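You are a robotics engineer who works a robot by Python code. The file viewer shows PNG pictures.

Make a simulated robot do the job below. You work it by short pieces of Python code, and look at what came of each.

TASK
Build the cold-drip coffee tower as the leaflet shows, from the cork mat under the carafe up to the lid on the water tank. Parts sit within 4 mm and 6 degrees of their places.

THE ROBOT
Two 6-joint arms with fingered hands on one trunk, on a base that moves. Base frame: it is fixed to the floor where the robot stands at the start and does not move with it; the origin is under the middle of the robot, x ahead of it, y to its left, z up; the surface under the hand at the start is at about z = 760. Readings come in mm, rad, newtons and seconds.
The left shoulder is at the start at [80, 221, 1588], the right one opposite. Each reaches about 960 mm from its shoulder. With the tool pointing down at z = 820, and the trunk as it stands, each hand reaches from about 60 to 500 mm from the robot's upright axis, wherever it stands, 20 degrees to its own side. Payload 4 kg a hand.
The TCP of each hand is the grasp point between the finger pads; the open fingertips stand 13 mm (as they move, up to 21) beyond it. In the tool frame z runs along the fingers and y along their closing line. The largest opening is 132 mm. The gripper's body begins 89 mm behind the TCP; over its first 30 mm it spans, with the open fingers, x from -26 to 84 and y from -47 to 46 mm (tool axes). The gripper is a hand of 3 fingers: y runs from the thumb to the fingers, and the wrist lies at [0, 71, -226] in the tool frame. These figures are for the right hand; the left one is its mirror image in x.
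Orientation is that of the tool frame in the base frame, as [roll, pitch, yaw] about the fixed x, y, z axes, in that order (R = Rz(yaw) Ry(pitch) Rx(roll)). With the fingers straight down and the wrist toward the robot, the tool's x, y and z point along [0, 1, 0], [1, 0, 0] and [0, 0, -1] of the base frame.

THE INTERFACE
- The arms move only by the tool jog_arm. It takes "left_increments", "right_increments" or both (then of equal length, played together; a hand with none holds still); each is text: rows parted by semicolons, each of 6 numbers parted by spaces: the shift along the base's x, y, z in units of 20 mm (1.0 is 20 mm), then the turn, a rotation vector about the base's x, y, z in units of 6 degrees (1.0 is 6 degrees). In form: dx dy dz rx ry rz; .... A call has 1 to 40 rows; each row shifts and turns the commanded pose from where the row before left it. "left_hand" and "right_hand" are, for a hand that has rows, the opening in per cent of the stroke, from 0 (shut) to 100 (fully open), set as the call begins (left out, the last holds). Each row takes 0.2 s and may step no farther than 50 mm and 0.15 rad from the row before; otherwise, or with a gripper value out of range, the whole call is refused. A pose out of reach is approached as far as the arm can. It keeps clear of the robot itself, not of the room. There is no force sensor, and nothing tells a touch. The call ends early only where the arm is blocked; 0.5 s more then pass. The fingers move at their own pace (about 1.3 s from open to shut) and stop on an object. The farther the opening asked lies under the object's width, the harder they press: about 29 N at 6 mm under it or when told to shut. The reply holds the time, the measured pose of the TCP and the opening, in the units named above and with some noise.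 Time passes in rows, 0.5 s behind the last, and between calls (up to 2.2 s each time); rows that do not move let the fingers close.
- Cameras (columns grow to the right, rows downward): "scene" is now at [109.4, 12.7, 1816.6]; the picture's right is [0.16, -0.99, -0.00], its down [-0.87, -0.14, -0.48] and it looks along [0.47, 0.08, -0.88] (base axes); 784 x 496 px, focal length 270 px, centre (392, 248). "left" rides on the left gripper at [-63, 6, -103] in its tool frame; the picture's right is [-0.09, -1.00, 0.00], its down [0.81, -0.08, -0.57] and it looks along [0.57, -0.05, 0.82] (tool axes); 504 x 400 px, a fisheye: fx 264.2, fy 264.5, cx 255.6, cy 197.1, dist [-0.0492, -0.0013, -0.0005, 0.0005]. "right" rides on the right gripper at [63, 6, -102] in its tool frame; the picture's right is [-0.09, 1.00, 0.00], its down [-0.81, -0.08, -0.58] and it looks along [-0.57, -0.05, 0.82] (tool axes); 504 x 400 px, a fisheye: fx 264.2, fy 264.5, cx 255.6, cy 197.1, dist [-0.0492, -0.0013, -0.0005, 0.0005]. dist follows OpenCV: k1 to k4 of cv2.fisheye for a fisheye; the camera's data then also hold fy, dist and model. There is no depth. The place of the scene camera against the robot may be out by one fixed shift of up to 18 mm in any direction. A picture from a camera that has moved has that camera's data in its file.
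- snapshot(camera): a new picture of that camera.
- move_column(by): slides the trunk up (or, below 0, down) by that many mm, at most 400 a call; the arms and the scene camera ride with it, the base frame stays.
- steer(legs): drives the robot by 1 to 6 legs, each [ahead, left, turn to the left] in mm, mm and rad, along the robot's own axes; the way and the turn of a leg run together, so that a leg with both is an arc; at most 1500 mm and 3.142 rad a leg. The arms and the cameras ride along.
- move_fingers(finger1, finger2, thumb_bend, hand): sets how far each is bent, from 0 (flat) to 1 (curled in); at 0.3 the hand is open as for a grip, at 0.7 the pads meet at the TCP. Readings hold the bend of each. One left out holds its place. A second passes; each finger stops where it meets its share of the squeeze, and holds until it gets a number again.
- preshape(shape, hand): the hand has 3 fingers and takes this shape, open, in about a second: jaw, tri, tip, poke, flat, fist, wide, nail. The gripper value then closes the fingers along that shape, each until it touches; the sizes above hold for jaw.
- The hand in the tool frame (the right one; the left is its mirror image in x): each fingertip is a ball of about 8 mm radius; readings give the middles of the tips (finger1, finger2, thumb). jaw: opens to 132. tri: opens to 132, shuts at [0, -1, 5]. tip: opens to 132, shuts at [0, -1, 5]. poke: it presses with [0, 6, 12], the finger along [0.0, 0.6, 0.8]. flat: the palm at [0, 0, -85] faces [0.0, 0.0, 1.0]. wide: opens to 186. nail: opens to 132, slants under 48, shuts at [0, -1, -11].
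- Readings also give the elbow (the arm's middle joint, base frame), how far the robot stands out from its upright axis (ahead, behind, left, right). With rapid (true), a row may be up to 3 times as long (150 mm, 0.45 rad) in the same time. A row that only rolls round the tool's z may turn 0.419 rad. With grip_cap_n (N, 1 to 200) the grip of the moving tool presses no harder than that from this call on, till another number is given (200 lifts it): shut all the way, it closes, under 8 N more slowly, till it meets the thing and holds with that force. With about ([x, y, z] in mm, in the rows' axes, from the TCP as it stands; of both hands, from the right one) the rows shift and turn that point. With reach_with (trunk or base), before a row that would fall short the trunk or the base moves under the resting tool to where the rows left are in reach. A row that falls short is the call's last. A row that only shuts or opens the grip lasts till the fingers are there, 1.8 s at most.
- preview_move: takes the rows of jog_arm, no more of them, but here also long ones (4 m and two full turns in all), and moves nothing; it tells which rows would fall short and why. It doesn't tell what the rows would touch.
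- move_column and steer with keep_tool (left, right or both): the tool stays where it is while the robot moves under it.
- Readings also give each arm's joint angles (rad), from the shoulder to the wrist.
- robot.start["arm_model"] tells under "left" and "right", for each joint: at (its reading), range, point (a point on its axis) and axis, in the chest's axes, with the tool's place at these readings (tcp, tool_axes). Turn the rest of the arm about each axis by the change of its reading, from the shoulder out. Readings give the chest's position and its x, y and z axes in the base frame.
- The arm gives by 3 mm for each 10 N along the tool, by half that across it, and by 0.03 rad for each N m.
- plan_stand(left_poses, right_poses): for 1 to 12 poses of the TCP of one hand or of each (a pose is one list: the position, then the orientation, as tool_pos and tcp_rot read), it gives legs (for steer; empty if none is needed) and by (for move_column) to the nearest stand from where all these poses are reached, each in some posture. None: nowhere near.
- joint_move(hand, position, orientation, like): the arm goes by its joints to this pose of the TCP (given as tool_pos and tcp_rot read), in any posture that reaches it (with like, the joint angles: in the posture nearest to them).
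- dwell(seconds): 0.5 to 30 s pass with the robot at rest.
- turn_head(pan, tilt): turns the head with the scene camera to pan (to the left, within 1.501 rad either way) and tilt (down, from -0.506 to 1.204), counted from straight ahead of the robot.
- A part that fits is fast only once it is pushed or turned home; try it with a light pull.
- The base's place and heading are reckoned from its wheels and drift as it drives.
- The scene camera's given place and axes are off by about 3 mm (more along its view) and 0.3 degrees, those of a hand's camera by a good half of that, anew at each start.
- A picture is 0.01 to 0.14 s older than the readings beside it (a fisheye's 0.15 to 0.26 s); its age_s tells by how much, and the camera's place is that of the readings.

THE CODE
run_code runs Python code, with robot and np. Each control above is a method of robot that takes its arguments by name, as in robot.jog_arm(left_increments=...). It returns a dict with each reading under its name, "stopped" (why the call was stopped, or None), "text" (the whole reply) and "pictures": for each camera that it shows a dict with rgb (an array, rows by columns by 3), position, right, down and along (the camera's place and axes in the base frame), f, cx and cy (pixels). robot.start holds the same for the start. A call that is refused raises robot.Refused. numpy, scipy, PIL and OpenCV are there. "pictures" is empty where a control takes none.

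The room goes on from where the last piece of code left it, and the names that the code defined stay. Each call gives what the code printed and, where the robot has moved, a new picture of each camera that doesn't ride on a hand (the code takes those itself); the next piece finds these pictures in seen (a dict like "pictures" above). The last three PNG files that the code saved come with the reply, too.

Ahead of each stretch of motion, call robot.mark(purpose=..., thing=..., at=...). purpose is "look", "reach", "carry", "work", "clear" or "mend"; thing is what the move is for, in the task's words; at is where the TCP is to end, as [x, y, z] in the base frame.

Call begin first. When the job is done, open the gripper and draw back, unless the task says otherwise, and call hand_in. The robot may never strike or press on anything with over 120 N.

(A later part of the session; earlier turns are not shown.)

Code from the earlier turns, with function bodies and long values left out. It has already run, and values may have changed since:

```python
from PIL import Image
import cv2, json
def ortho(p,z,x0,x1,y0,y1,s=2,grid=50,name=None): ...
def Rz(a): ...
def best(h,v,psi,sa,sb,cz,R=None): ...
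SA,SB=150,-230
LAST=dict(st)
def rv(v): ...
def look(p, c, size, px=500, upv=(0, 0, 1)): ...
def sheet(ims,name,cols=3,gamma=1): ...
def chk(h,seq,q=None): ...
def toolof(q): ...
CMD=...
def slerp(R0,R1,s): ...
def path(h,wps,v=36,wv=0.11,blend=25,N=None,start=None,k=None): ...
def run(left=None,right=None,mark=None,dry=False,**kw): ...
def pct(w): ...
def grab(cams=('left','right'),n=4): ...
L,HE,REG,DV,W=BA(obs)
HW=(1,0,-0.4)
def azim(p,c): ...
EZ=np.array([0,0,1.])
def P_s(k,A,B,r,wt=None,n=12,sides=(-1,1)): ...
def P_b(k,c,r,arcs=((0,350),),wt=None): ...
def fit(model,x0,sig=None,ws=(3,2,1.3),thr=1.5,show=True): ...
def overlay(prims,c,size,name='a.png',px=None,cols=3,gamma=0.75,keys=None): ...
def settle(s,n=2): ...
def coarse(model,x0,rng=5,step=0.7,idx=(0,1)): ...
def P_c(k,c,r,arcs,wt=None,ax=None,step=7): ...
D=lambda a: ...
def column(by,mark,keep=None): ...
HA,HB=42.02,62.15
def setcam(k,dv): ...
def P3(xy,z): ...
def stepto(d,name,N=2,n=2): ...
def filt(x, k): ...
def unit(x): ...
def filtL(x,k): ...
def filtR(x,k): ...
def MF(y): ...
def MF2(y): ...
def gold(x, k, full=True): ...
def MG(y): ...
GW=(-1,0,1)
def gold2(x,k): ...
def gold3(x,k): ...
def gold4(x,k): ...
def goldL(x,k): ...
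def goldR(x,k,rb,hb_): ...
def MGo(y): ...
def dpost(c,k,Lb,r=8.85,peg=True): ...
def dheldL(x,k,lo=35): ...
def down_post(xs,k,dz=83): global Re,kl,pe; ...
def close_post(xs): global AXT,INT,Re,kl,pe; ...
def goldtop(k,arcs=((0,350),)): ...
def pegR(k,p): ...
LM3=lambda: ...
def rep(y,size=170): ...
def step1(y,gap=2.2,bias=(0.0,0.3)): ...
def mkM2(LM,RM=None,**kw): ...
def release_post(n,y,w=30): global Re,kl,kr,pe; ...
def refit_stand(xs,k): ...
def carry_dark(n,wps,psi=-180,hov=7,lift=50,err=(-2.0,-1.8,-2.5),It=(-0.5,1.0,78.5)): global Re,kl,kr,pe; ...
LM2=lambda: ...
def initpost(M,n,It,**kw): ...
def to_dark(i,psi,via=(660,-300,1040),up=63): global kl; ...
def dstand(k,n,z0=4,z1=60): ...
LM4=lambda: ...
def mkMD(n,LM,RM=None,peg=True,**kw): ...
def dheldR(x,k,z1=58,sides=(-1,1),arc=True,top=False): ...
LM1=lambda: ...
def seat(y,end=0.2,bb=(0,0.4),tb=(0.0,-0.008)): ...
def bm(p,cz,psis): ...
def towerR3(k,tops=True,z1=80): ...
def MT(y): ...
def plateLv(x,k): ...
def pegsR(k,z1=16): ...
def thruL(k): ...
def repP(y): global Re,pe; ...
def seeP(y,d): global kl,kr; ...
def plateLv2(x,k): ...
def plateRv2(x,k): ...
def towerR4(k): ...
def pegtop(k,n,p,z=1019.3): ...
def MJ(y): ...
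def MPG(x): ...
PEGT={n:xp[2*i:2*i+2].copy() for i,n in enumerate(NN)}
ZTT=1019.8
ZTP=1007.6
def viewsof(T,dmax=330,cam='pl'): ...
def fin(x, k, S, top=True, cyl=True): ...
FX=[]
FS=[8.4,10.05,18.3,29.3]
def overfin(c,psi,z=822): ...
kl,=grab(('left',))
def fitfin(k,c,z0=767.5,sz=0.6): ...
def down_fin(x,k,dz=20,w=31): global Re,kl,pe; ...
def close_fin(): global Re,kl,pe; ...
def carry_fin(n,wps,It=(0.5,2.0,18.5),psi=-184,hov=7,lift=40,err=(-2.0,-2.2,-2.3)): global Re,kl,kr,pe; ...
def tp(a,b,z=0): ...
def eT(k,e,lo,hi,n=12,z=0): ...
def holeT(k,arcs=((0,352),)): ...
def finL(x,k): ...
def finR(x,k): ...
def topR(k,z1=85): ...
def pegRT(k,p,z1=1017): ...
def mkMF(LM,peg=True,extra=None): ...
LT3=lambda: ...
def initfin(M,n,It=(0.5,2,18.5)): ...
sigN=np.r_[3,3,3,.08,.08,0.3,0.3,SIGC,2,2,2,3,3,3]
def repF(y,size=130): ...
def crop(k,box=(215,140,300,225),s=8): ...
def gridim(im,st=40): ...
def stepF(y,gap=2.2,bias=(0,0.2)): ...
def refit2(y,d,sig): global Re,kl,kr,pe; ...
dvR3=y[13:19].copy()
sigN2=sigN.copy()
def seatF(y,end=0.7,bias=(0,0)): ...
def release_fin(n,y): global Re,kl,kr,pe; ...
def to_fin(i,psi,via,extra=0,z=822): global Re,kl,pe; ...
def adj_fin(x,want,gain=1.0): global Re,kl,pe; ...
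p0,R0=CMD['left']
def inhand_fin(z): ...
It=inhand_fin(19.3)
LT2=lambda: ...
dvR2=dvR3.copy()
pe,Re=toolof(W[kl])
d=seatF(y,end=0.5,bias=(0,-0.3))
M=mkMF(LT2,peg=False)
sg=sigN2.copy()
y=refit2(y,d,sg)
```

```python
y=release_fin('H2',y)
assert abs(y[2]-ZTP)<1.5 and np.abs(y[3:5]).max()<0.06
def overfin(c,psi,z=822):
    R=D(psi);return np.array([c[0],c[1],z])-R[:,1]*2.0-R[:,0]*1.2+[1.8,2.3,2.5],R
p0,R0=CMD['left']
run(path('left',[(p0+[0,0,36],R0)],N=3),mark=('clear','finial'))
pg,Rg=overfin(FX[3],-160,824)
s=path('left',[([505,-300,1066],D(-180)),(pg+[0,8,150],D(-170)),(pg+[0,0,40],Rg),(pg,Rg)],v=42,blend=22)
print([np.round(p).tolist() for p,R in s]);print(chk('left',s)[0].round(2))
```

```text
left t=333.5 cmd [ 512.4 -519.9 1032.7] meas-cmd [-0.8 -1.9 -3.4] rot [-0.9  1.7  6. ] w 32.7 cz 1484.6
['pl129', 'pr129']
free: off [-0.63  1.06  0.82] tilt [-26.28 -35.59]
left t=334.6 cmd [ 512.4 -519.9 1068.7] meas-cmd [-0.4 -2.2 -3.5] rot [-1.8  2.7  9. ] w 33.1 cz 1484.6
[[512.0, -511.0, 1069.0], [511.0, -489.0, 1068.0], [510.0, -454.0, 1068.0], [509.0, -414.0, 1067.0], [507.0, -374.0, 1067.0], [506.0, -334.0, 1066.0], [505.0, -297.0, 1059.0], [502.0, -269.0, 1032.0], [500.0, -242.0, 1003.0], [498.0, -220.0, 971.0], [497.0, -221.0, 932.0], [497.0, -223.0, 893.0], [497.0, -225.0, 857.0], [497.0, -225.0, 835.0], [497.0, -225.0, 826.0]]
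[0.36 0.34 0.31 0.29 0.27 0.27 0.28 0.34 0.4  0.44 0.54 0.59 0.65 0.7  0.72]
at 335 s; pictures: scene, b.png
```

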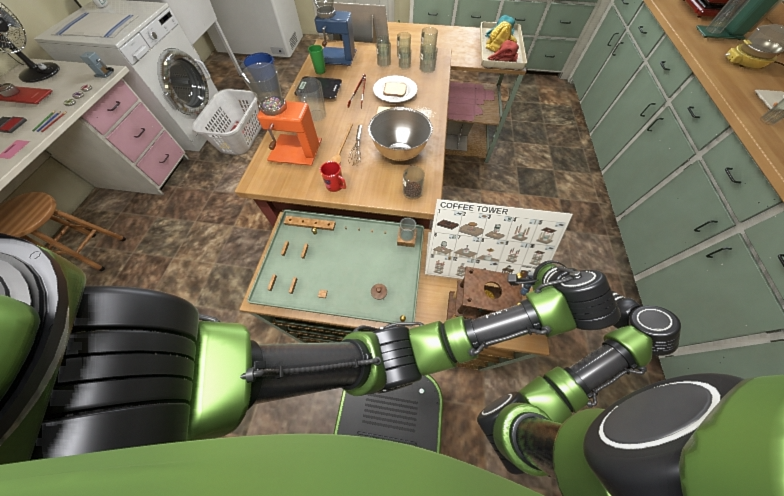

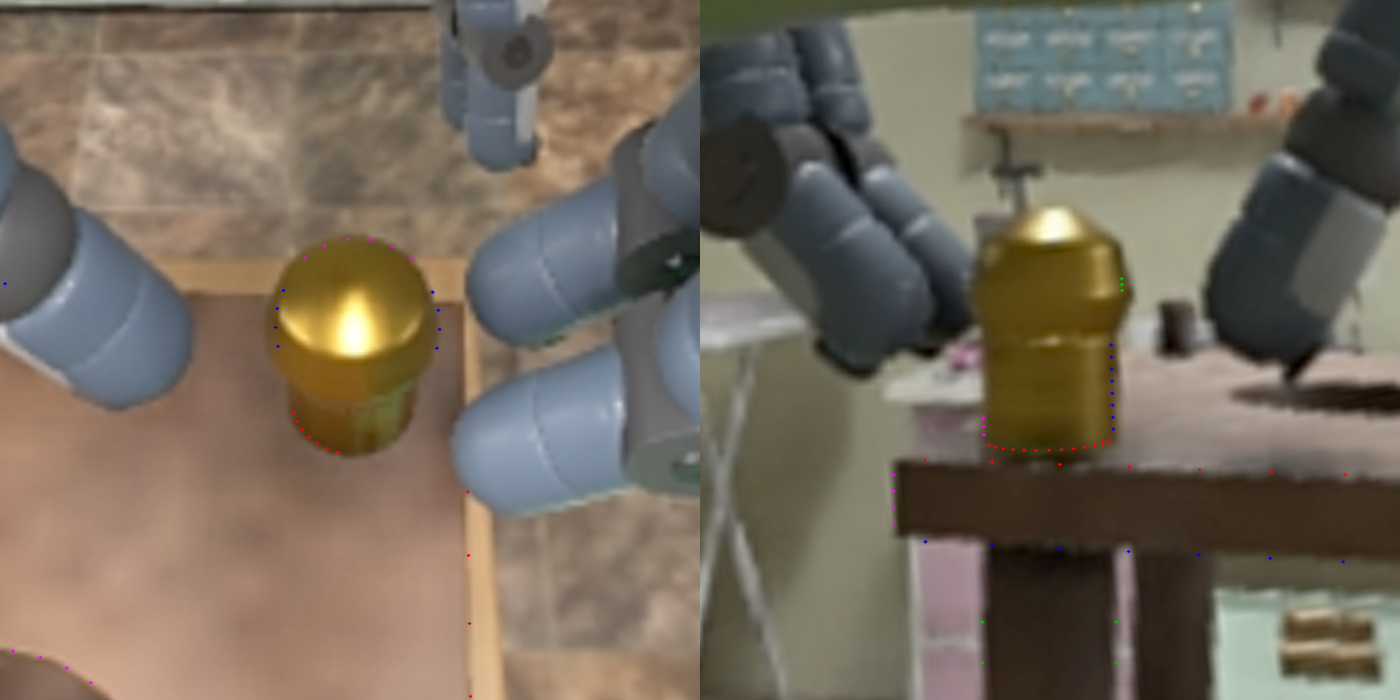

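```python
run(settle(s),mark=('reach','finial'),left_hand=pct(36))
kl,=grab(('left',));pe,Re=toolof(W[kl]);print(pe-CMD['left'][0]);xf=fitfin(kl,FX[3],769,1.0)
ims=[ortho(W[k],z,455,525,-285,-195,s=5,grid=10) for k in (kl,'pl61') for z in (769,774,779)];sheet(ims,'b.png',3);print(W[kl]['position'],W['pl61']['position'])
```

```text
left t=338.1 cmd [ 497.5 -225.3  826.5] meas-cmd [ 1.4 -2.3 -2. ] rot [ 0.1  2.8 -0.8] w 38.2 cz 1485.7
['pl130']
[ 0.9  -0.9  -2.94]
[ 493.433 -228.516  768.758] sd [0.09 0.2  0.49] res 0.16(13) -0.40(10) 0.09(8) -0.06(5)
in tool [ 0.68  5.27 54.81]
[ 471.49 -170.25  926.71] [520.47  -9.15 915.61]
at 338 s; pictures: scene, a.png, b.png
```

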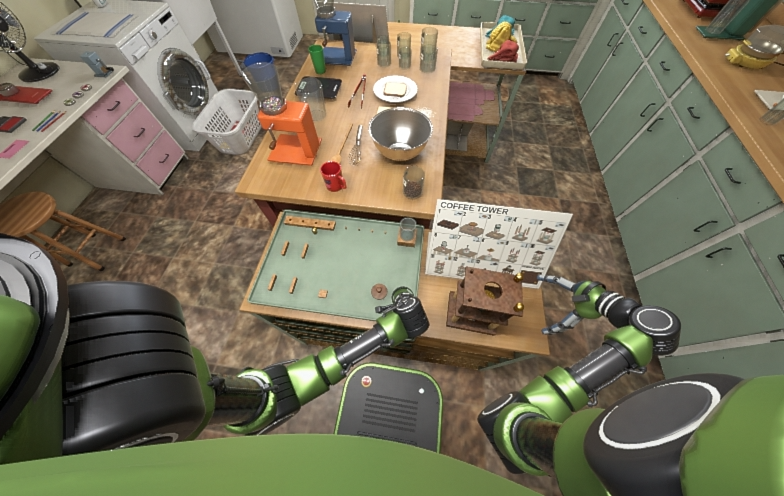

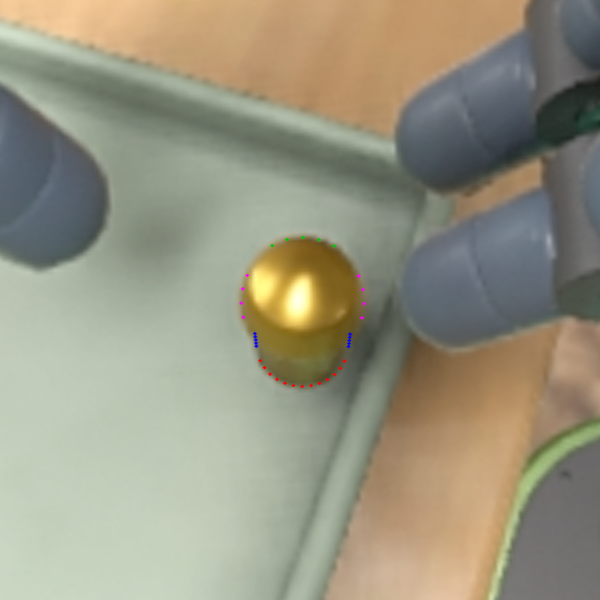

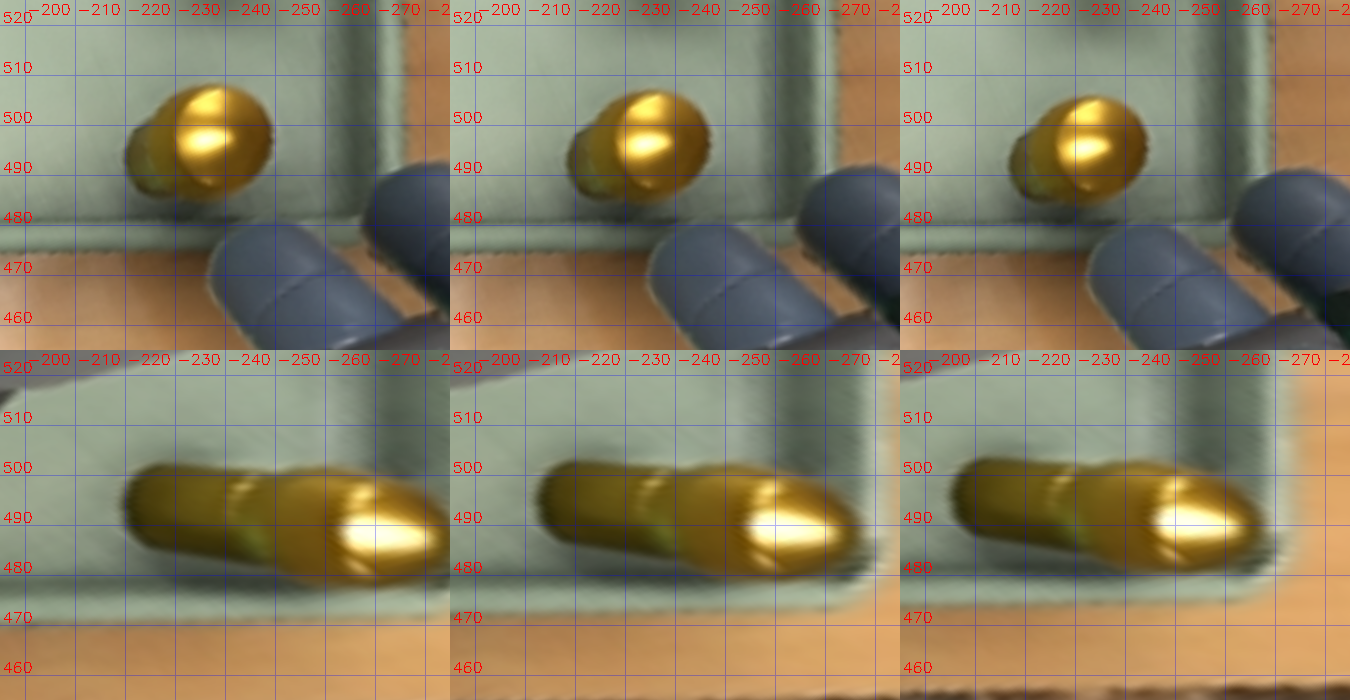

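```python
cz=LAST['chest position'][2]
for lean in (0,12,18):
    Rl=rv(np.array([0,np.radians(lean),0]))@D(-160)
    print(lean,round(float(best('left',(494,-229,791),0,SA-6,SB,cz,R=Rl)[0]),2),[(dp,[round(float(best('left',(*PEGT['H4'],z),0,SA-6,SB,cz,R=Rz(np.radians(dp))@Rl)[0]),2) for z in (1030,1065)]) for dp in (-24,-34,-44)])
# rim height once more, from the floor line and the top edge of the right rim in this picture
im,to,_=look(W[kl],[505,-262,775],60,700);im=(255*(im/255.)**1.3).astype(np.uint8)
for b,z,col in ((-262,769,(255,0,0)),(-262,780,(0,0,255)),(-266.5,782,(255,0,255))):
    for q in to(np.array([[a,b,z] for a in np.arange(490,530,2.)])): cv2.circle(im,(int(q[0]*16),int(q[1]*16)),20,col,-1,cv2.LINE_AA,4)
im2,to,_=look(W['pl61'],[510,-262,775],60,700);im2=(255*(im2/255.)**1.3).astype(np.uint8)
for b,z,col in ((-262,769,(255,0,0)),(-262,780,(0,0,255)),(-266.5,782,(255,0,255))):
    for q in to(np.array([[a,b,z] for a in np.arange(505,535,2.)])): cv2.circle(im2,(int(q[0]*16),int(q[1]*16)),20,col,-1,cv2.LINE_AA,4)
sheet([im,im2],'a.png',2)
```

```text
0 0.78 [(-24, [0.51, 0.43]), (-34, [0.45, 0.41]), (-44, [0.27, 0.25])]
12 0.71 [(-24, [0.38, 0.3]), (-34, [0.39, 0.34]), (-44, [0.23, 0.21])]
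18 0.67 [(-24, [0.32, 0.24]), (-34, [0.37, 0.29]), (-44, [0.21, 0.19])]
at 338 s; pictures: a.png
```

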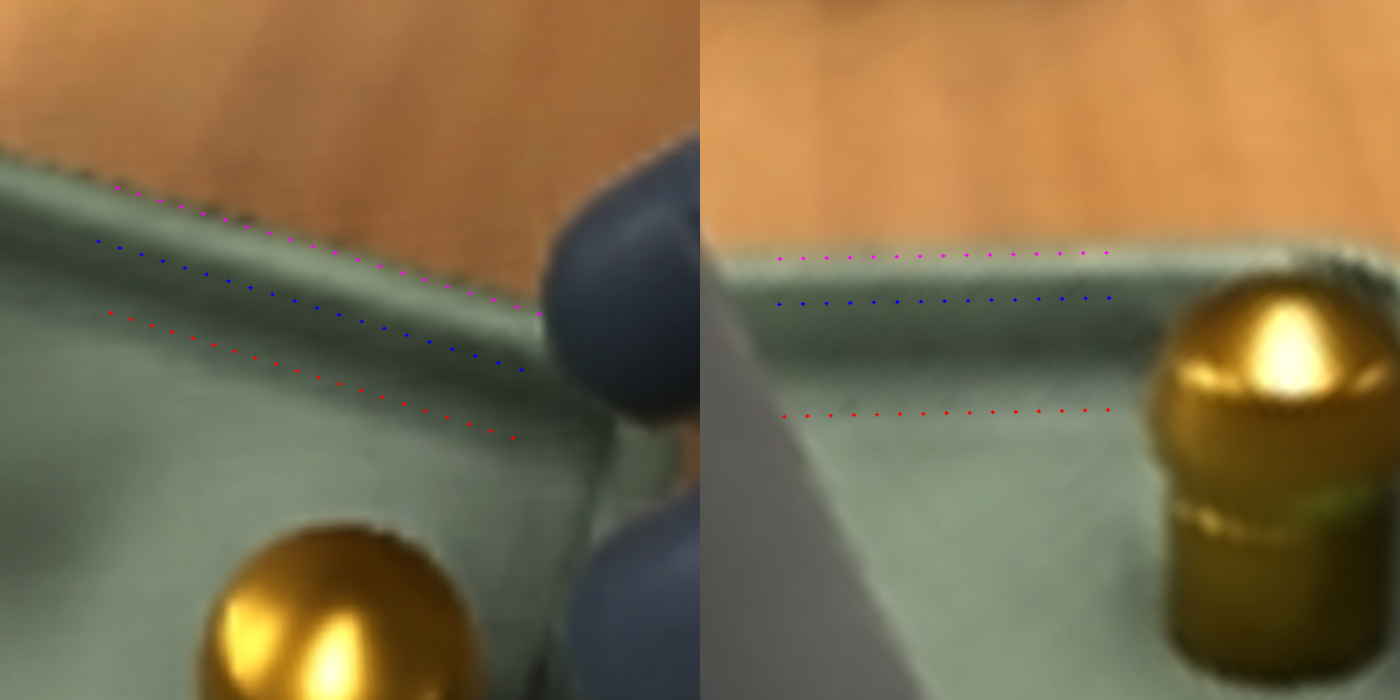

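```python
p0,R0=CMD['left'];Q=rv(np.array([0,np.radians(18),0]));Rl=Q@R0;Rel=Q@Re
HH=19.5;WANT=np.array([1.0,2.0,2.6]);head=np.array(xf[:3])+[0,0,HH]
pe_t=head-Rel@WANT+[0,0,22];p1=p0+(pe_t-pe);print(p1-p0)
run(settle(path('left',[(p1,Rl)],N=5)),mark=('reach','finial'),left_hand=pct(33))
kl,=grab(('left',));pe,Re=toolof(W[kl]);print(pe-CMD['left'][0]);xf=fitfin(kl,xf,xf[2],0.8);print(np.array(xf[:3])+[0,0,HH]-(pe+Re@WANT))
```

```text
[ -2.64  -0.68 -11.3 ]
left t=340.0 cmd [ 494.8 -226.   815.2] meas-cmd [ 0.3 -1.5 -3.8] rot [-3.4 -2.   5.9] w 35.2 cz 1485.7
['pl131']
[-1.9  -2.35 -2.42]
[ 493.391 -230.241  771.258] sd [0.06 0.2  0.46] res 0.04(13) -0.69(10) -0.05(8) -0.07(5)
in tool [  6.17 -11.92  39.33]
[  2.74  -0.25 -20.02]
at 340 s; pictures: scene, a.png
```

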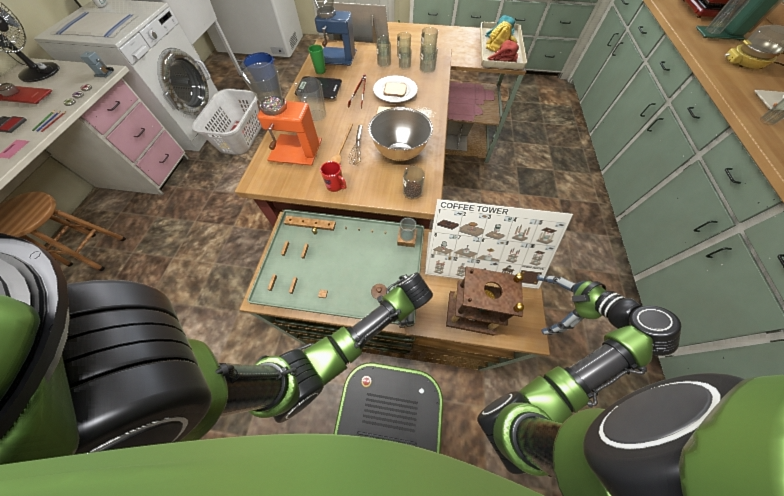

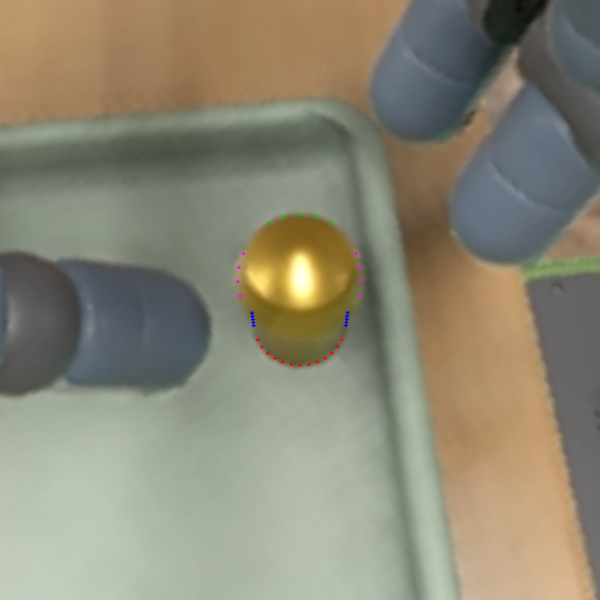

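```python
p0,R0=CMD['left'];d=np.array([2.5,0.1,-20.3])
run(settle(path('left',[(p0+d*[1,1,0.25],R0),(p0+d,R0)],blend=4,N=4)),mark=('reach','finial'),left_hand=pct(29))
kl,=grab(('left',));pe,Re=toolof(W[kl]);print(pe-CMD['left'][0],LAST['left_fingertips'])
Mx=lambda x:fin(np.r_[x[:3],0,0],kl,FS);xf=fit(Mx,coarse(Mx,[xf[0],xf[1],770],rng=4,step=1.0,idx=(0,1)),sig=[3,3,1.5],ws=(3,2,1.3));overlay(Mx(xf),pe+[0,0,-8],80,px=600)
print('head in tool',Re.T@(np.array(xf[:3])+[0,0,HH]-pe),'to go',np.array(xf[:3])+[0,0,HH]-(pe+Re@WANT))
```

```text
left t=341.3 cmd [ 497.3 -225.9  794.9] meas-cmd [ 0.3 -3.1 -3.1] rot [-3.4 -2.   5.9] w 30.3 cz 1485.7
['pl132']
[-0.37 -1.56 -2.47] [[-12.4, 22.8, 4.5], [12.0, 23.6, 5.0], [0.0, -24.8, 3.6]]
[ 495.246 -228.919  770.326] sd [0.05 0.17 0.34] res -0.00(13) 0.14(10) -0.18(8) -0.03(5)
head in tool [1.07 1.26 3.01] to go [ 0.56  0.18 -0.61]
at 341 s; pictures: scene, a.png
```

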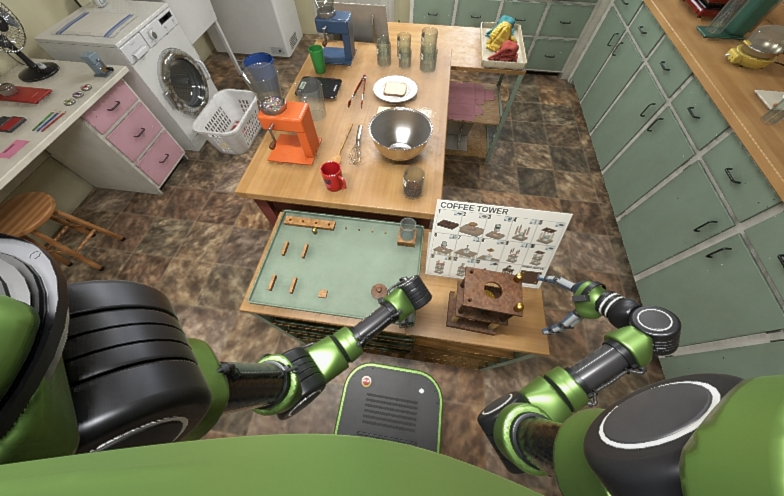

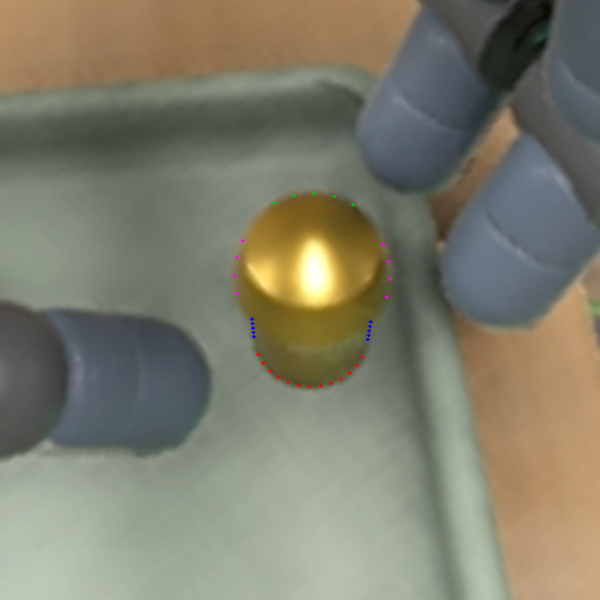

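```python
close_fin()
Mx=lambda x:finL(x,kl);xh=fit(Mx,np.r_[xf[:3],0,0],sig=[3,3,0.7,.1,.1],ws=(3,2,1.3));overlay(Mx(xh),pe+[0,0,-8],70,px=600,name='b.png');It=Re.T@(xh[:3]-pe);print(It,xh[:3]-xf[:3])
```

```text
left t=343.0 cmd [ 497.3 -225.9  794.9] meas-cmd [ 0.  -2.9 -3. ] rot [-3.4 -2.   5.9] w 9.2 cz 1485.7
[[-12.2, 8.0, 6.1], [11.6, 18.4, 6.0], [-0.1, -15.9, 3.9]]
['pl133']
[ 494.057 -228.083  771.013    0.056   -0.044] sd [0.25 0.46 0.95 0.01 0.02] res 0.17(7) -0.24(5) 0.00(6)
[ 2.01 -3.67 21.38] [-1.19  0.84  0.69]
at 343 s; pictures: scene, b.png
```

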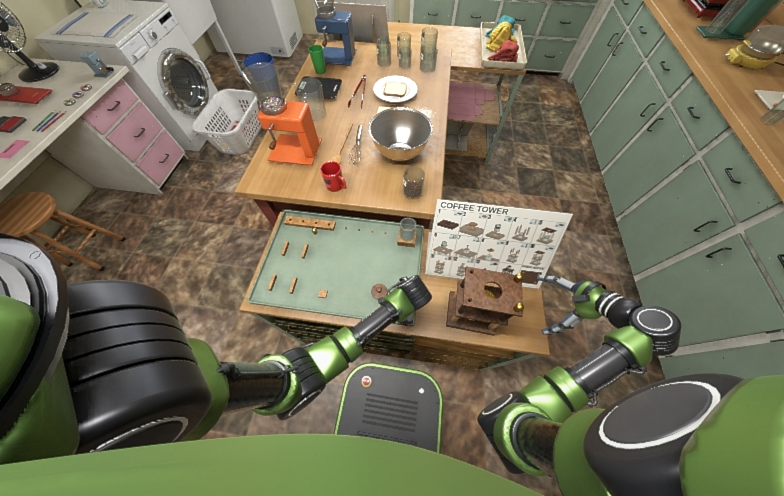

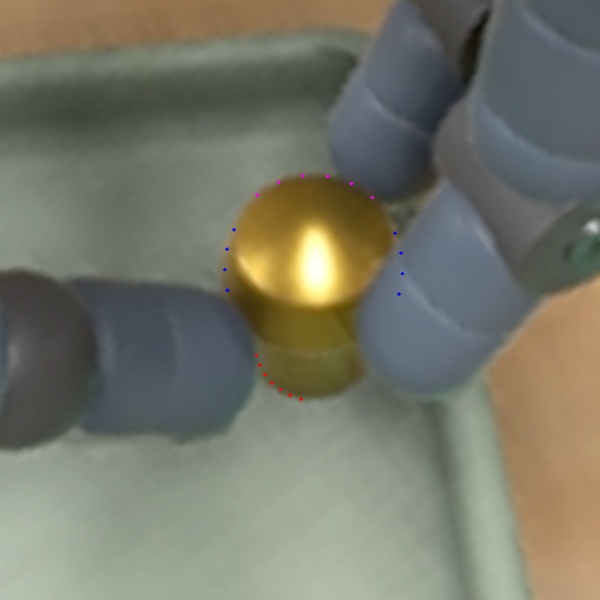

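```python
stepto([0.5,0,10],'finial',N=3);print(LAST['left_fingertips'])
kl,=grab(('left',));pe,Re=toolof(W[kl]);x0=xh.copy();x0[:3]=pe+Re@It
def finL2(x,k):
    c=np.array(x[:3]);ax=unit(x);A=azim(W[k],c)
    return [P_c(k,c,FS[0],[(A-50,A+40)],GW,ax,8),P_b(k,c+FS[2]*ax,FS[1],((-15,25),(155,195))[FLIP:FLIP+1],GW),P_b(k,c+(FS[3]-FS[1])*ax,FS[1],((30,150),),GW)]
FLIP=1;Mx=lambda x:finL2(x,kl);xh2=fit(Mx,x0,sig=[3,3,0.7,.1,.1],ws=(4,2,1.3));overlay(Mx(xh2),pe+[0,0,-8],70,px=600,name='b.png');print(Re.T@(xh2[:3]-pe))
```

```text
left t=344.1 cmd [ 497.8 -225.9  804.9] meas-cmd [-2.3 -2.9 -2. ] rot [-3.4 -2.   5.9] w 10.1 cz 1485.7
[[-12.5, 5.8, 4.2], [12.1, 16.4, 5.9], [0.5, -14.2, 4.1]]
['pl134']
[ 495.545 -230.723  781.764   -0.071   -0.051] sd [0.31 0.23 0.62 0.02 0.02] res 0.00(7) -0.12(4) -0.05(10)
[ 4.33 -5.13 20.69]
at 344 s; pictures: scene, b.png
```

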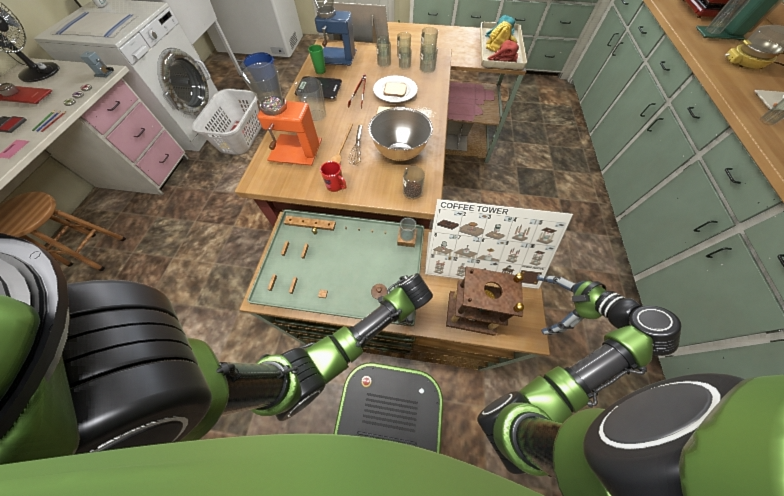

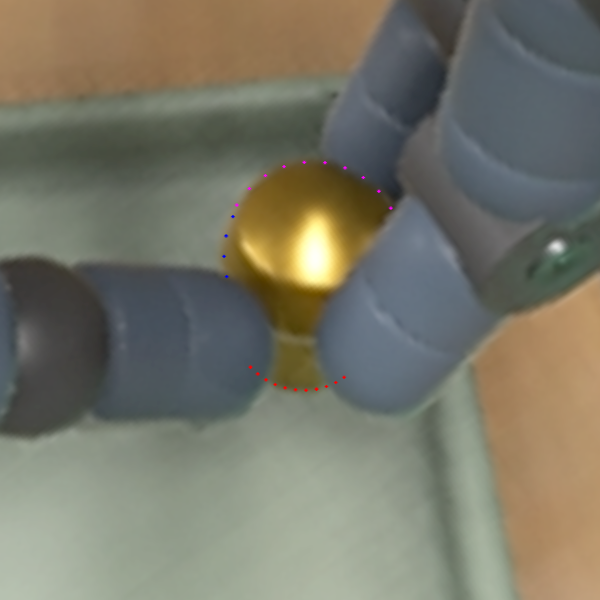

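```python
It=Re.T@(xh2[:3]-pe);axT=Re.T@unit(xh2);p0,R0=CMD['left']
Rc=Rz(np.radians(-28))@rv(0.7*np.cross(unit(xh2),EZ))@R0
e=P3(PEGT['H4'],ZTT+8)-Rc@It-np.array([-2.0,-2.5,-2.5]);print(e)
s=path('left',[(p0+[0,0,45],R0),([535,-235,1010],slerp(R0,Rc,0.55)),([575,-300,1066],slerp(R0,Rc,0.9)),(e+[0,0,16],Rc),(e,Rc)],blend=18,v=34)
print(chk('left',s)[0].round(2))
run(settle(s),mark=('carry','finial'));kl,kr=grab();pe,Re=toolof(W[kl]);print(pe-CMD['left'][0],LAST['left_fingertips']);setcam(kr,dvR2)
sheet([look(W[k],P3(PEGT['H4'],1025),150,700)[0] for k in (kl,kr)],'a.png',2,0.8)
```

```text
[ 602.71 -399.19 1051.78]
[0.62 0.57 0.5  0.44 0.38 0.31 0.25 0.19 0.15 0.13 0.13 0.15 0.19 0.22 0.26 0.27]
left t=348.3 cmd [ 602.7 -399.2 1051.8] meas-cmd [ 0.1 -1.7 -1.7] rot [1.9 3.3 1.7] w 10.1 cz 1485.9
['pl135', 'pr135']
[-1.06 -1.6  -1.23] [[-12.3, 5.7, 3.8], [11.9, 16.4, 5.6], [0.5, -14.2, 4.1]]
at 348 s; pictures: scene, a.png
```

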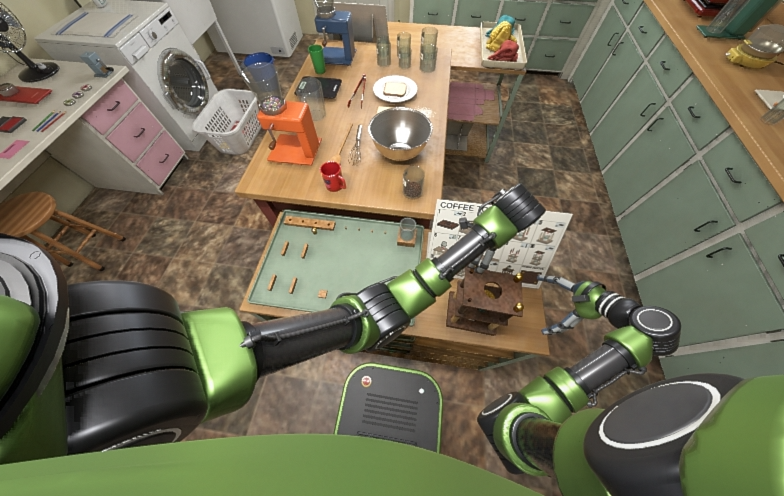

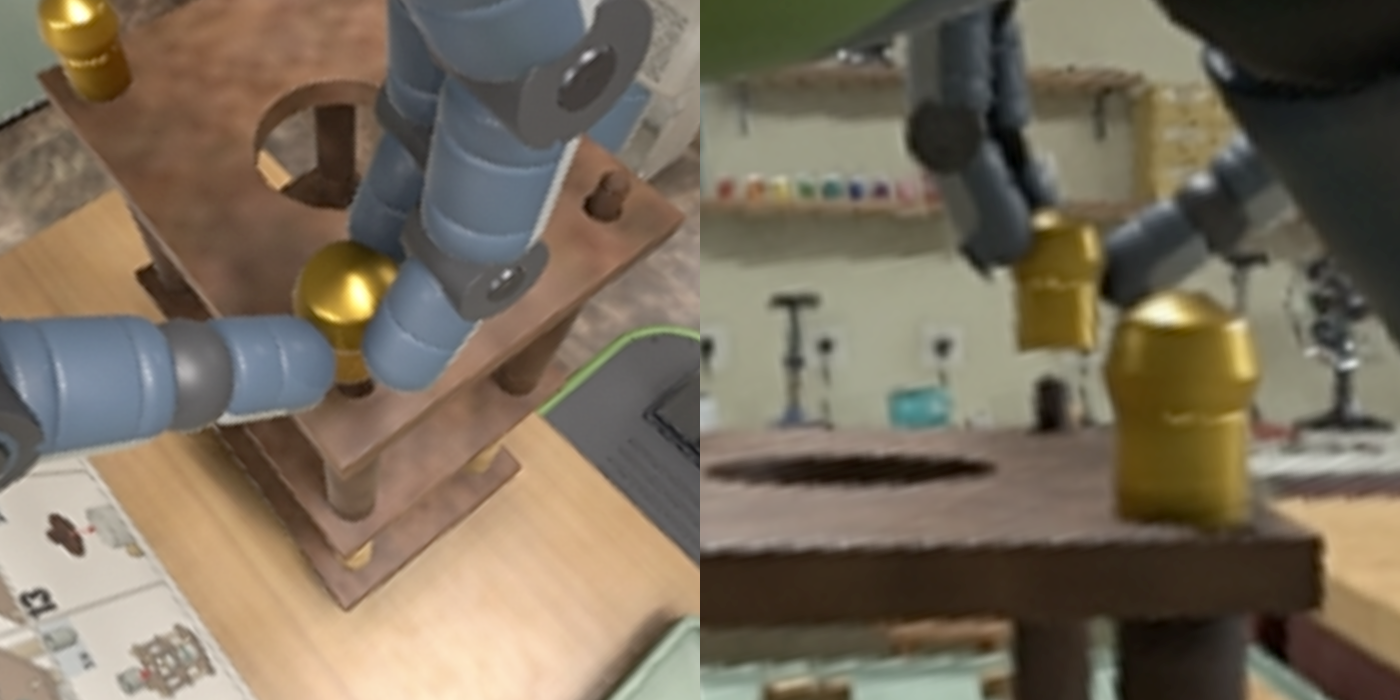

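```python
def finL3(x,k):
    c=np.array(x[:3]);ax=unit(x);A=azim(W[k],c)
    return [P_c(k,c,FS[0],[(A-25,A+25)],GW,ax,7),P_b(k,c+FS[2]*ax,FS[1],((155,195),),GW),P_b(k,c+(FS[3]-FS[1])*ax,FS[1],((50,150),),GW)]
def finR3(x,k):
    c=np.array(x[:3]);ax=unit(x);A=azim(W[k],c)
    return [P_c(k,c,FS[0],[(A-65,A+65)],GW,ax,10),P_s(k,c+1*ax,c+11*ax,FS[0],GW,8),P_s(k,c+19*ax,c+20.5*ax,10.0,GW,3,sides=(1,))]
def LT4():
    A=azim(W[kl],tp(0,0))
    return [eT(kl,'l',-54,54,14),eT(kl,'b',-70,20,12),eT(kl,'b',55,75,5),eT(kl,'f',52,75,5)]+holeT(kl,((A-110,A-20),(A+150,A+250)))+[P_c(kl,tp(-HA,HB),5.15,[(A-100,A+60)],HW,None,15)]
def mkMF3(LM,peg=True):
    def M(y):
        setcam(kl,y[7:13]);setcam(kr,y[13:19])
        return finL3(y,kl)+LM()+finR3(y,kr)+(pegRT(kr,y[5:7]) if peg else [])+topR(kr)
    return M
M=mkMF3(LT4);y=np.r_[pe+Re@It,0,0,PEGT['H4'],np.zeros(6),dvR2];M(y)
Mx=lambda x:finL3(np.r_[x[:3],0,0],kl)+finR3(np.r_[x[:3],0,0],kr);y[:3]=coarse(Mx,y[:3],rng=[3,3,4],step=1.0,idx=(0,1,2))
y=fit(M,y,sig=sigN,ws=(3,2,1.5,1.3));pe,Re=toolof(W[kl]);repF(y,150)
```

```text
[ 599.2   -404.172 1025.71    -0.011    0.011  598.117 -403.728    1.135    0.183   -0.853   -1.466   -0.404   -1.504    0.274    1.609    1.658   -5.245    1.832    0.423] sd [0.19 0.21 0.24 0.01 0.01 0.19 0.3  0.28 0.28 0.32 1.65 1.61 1.2  0.35 0.24 0.32 1.73 0.99 1.49] res -0.01(7) -0.36(4) -0.03(8) -0.07(14) -0.07(12) -0.10(4) 0.03(5) 0.05(23) 0.12(10) -0.08(13) 0.10(16) 0.44(3) 0.20(12) -0.29(13) 0.50(12) -0.01(4) 0.20(4) 0.02(12) 0.21(4) 0.27(4) -0.04(22) -0.14(7) -0.06(19) 0.02(8)
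bottom-peg [ 1.08 -0.44  5.91] tilt [-10.94  10.8 ] peg-PEGT [ 0.15 -0.01] in tool [ 6.02 -5.49 23.15] tool [ 0.05 -1.51 -2.03]
at 348 s; pictures: a.png
```

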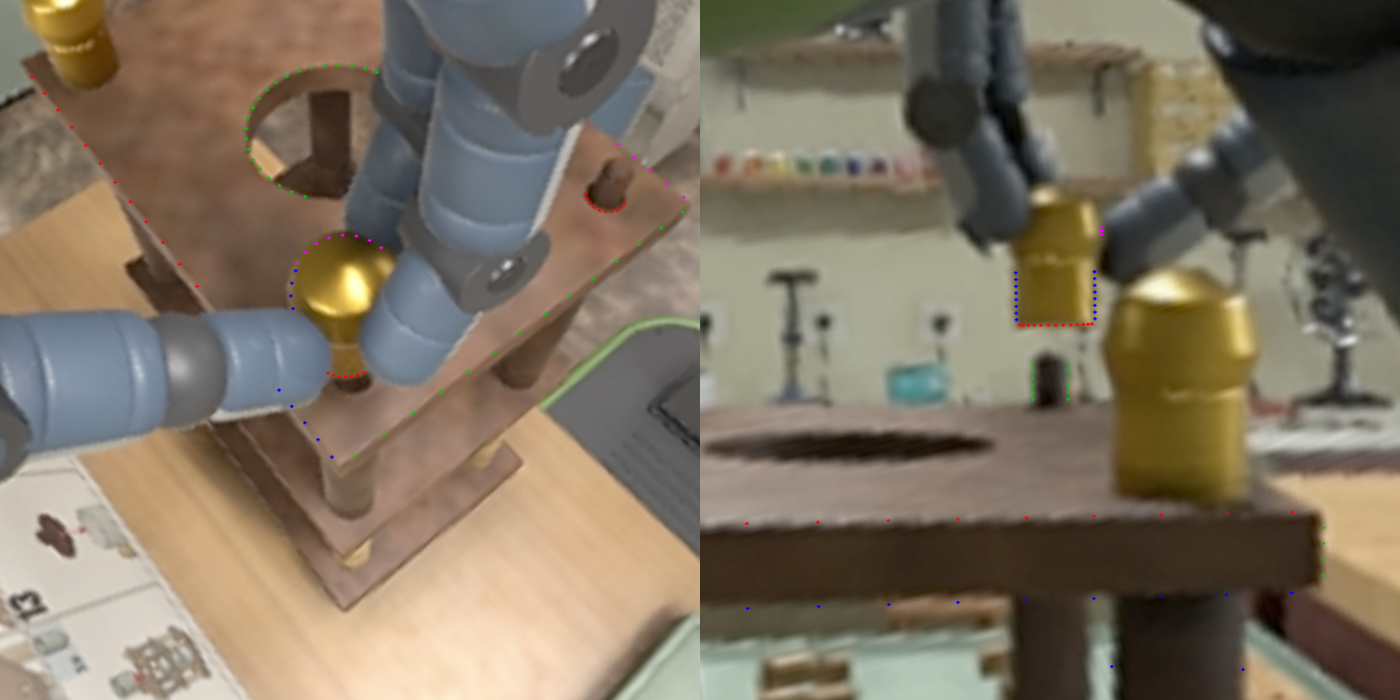

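```python
d=stepF(y,gap=2.2,bias=(0,0.0));y=refit2(y,d,sigN2);repF(y,90)
```

```text
left t=349.2 cmd [ 601.7 -398.8 1048.1] meas-cmd [-0.2 -2.3 -2.1] rot [1.9 3.3 1.7] w 10.1 cz 1485.9
['pl136', 'pr136']
bottom-peg [-0.48  0.25  2.81] tilt [-17.45  -2.46] peg-PEGT [ 0.16 -0.01] in tool [ 5.78 -5.47 22.93] tool [-0.56 -1.39 -1.67]
at 349 s; pictures: scene, a.png
```

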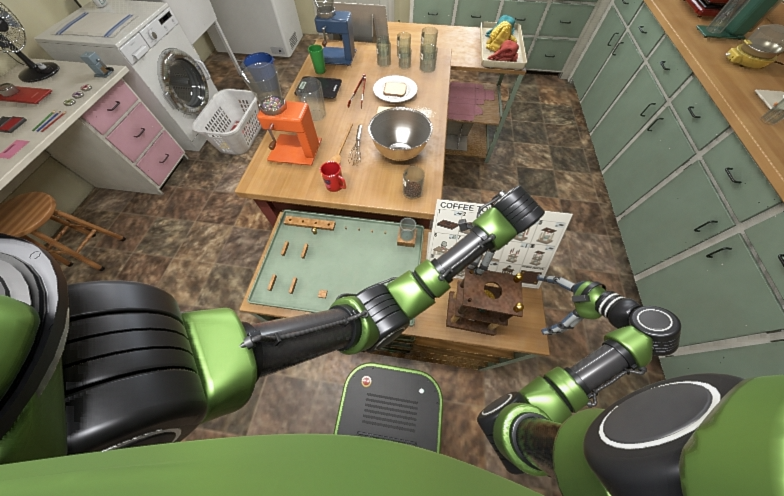

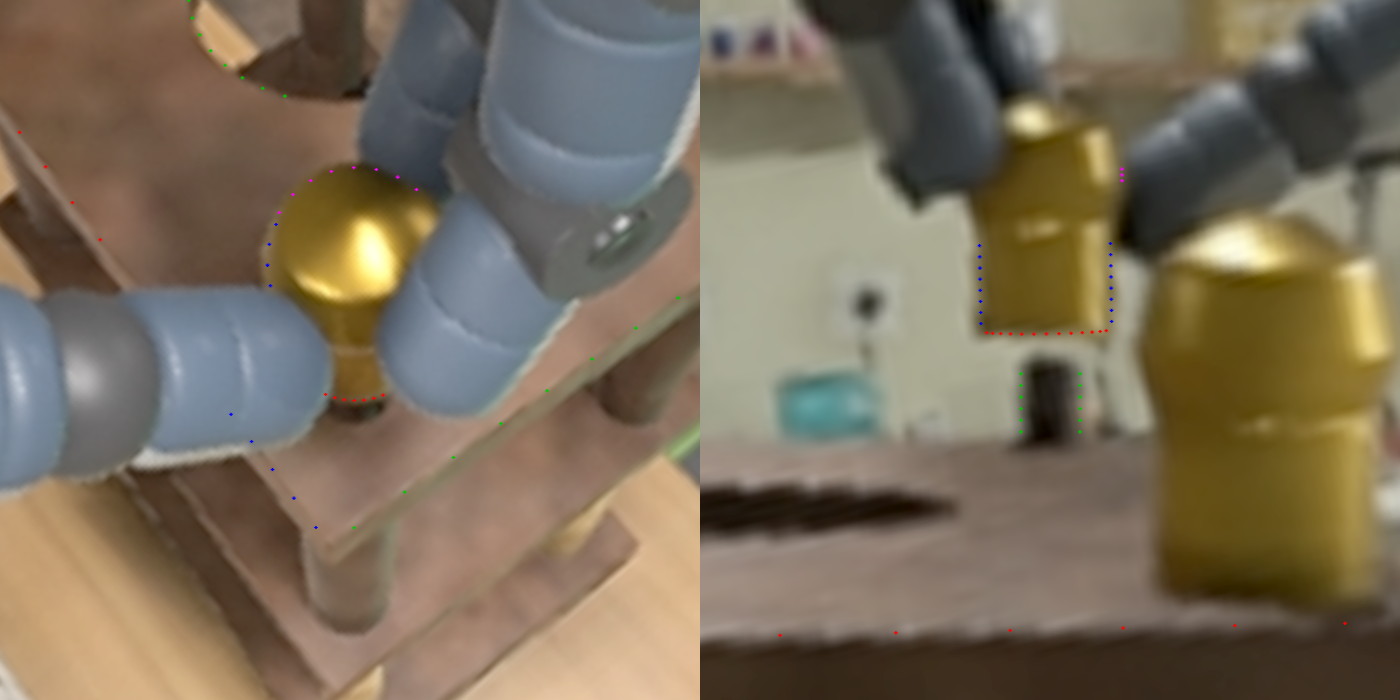

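```python
d=seatF(y,end=0.4,bias=(-0.2,0));M=mkMF3(LT4,peg=False);sg=sigN2.copy();sg[3:5]=0.05
y=refit2(y,d,sg);repF(y,90);print(y[2]-ZTP,LAST['left_fingertips'])
```

```text
d [  0.37  -0.24 -14.61]
left t=350.7 cmd [ 602.1 -399.  1033.5] meas-cmd [-0.3 -2.1 -1.1] rot [1.9 3.3 1.7] w 10.2 cz 1485.9
['pl137', 'pr137']
bottom-peg [ -0.21  -0.62 -11.66] tilt [-31.18  29.37] peg-PEGT [ 0.16 -0.01] in tool [ 6.54 -5.87 22.83] tool [-0.96 -1.12 -1.44]
0.5373414805054608 [[-12.3, 5.7, 3.8], [11.9, 16.4, 5.6], [0.5, -14.2, 4.1]]
at 351 s; pictures: scene, a.png
```

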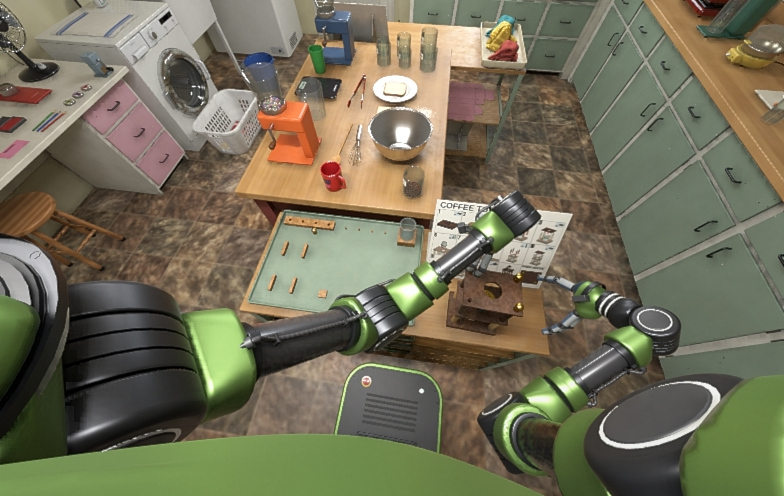

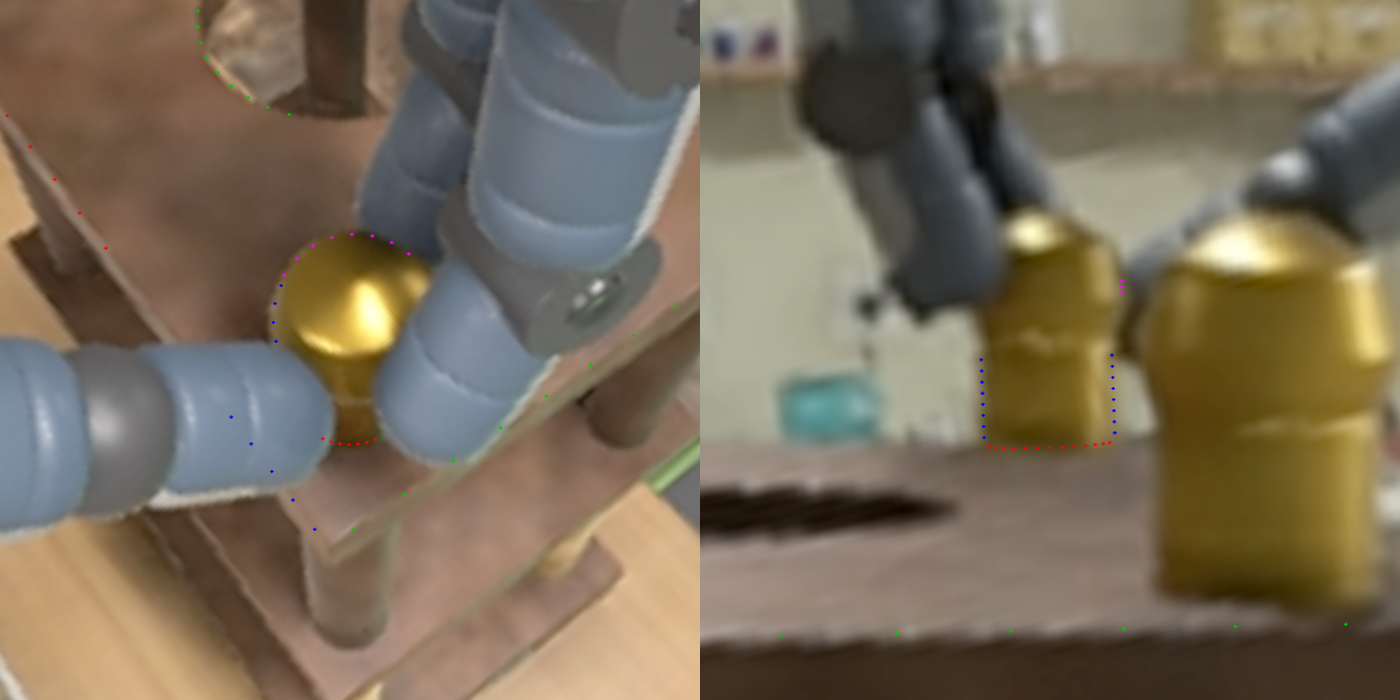

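```python
y=release_fin('H4',y)
assert abs(y[2]-ZTP)<1.5 and np.abs(y[3:5]).max()<0.07
p0,R0=CMD['left']
run(path('left',[(p0+[0,0,36],R0)],N=3),mark=('clear','finial'))
pg,Rg=overfin(FX[2],-110,824);pg=pg+[0,0,25]
s=path('left',[([650,-250,1050],slerp(R0,Rg,0.25)),([760,80,900],slerp(R0,Rg,0.85)),(pg+[-3,-8,22],Rg),(pg,Rg)],v=42,blend=22)
print(chk('left',s)[0].round(2))
if chk('left',s)[0].min()>0.1:
    run(s,mark=('reach','finial'),left_hand=pct(30));column(-25,('reach','finial'))
    kl,=grab(('left',));pe,Re=toolof(W[kl]);print(pe-CMD['left'][0]);xf=fitfin(kl,FX[2],769,1.0)
    Image.fromarray(ortho(W[kl],785,760,840,130,215,s=7,grid=10)).save('c.png')
```

```text
left t=352.1 cmd [ 602.1 -399.  1033.5] meas-cmd [-0.4 -2.1 -1.5] rot [1.9 3.3 1.7] w 32.8 cz 1485.9
['pl138', 'pr138']
free: off [-0.22 -0.55  0.42] tilt [-20.52 -18.07]
left t=353.2 cmd [ 602.1 -399.  1069.5] meas-cmd [-2.2 -3.4 -2.2] rot [1.6 1.3 2.5] w 32.8 cz 1485.9
[0.22 0.22 0.21 0.2  0.21 0.24 0.29 0.34 0.39 0.44 0.5  0.56 0.62 0.69 0.75 0.81 0.87 0.83 0.77]
left t=358.2 cmd [790.4 177.3 851.5] meas-cmd [-0.7 -2.3 -1. ] rot [0.6 3.  8.5] w 32.8 cz 1484.9
left t=359.2 cmd [790.4 177.3 826.5] meas-cmd [-1.6 -2.1 -2. ] rot [0.6 3.  8.5] w 32.8 cz 1460.7
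right t=359.2 cmd [ 548.8 -619.2  948.6] meas-cmd [-0.5 -1.5 -0.7] rot [ 0.5  0.4 -4.4] w 132.0 cz 1460.7
[-712.0, 128.0]
['pl139']
[-0.85 -1.5  -1.27]
[787.753 176.145 771.366] sd [0.21 0.07 0.52] res 0.06(13) -0.57(10) -0.18(8) -0.00(5)
in tool [-1.69  0.26 53.87]
at 359 s; pictures: scene, b.png, a.png, c.png
```

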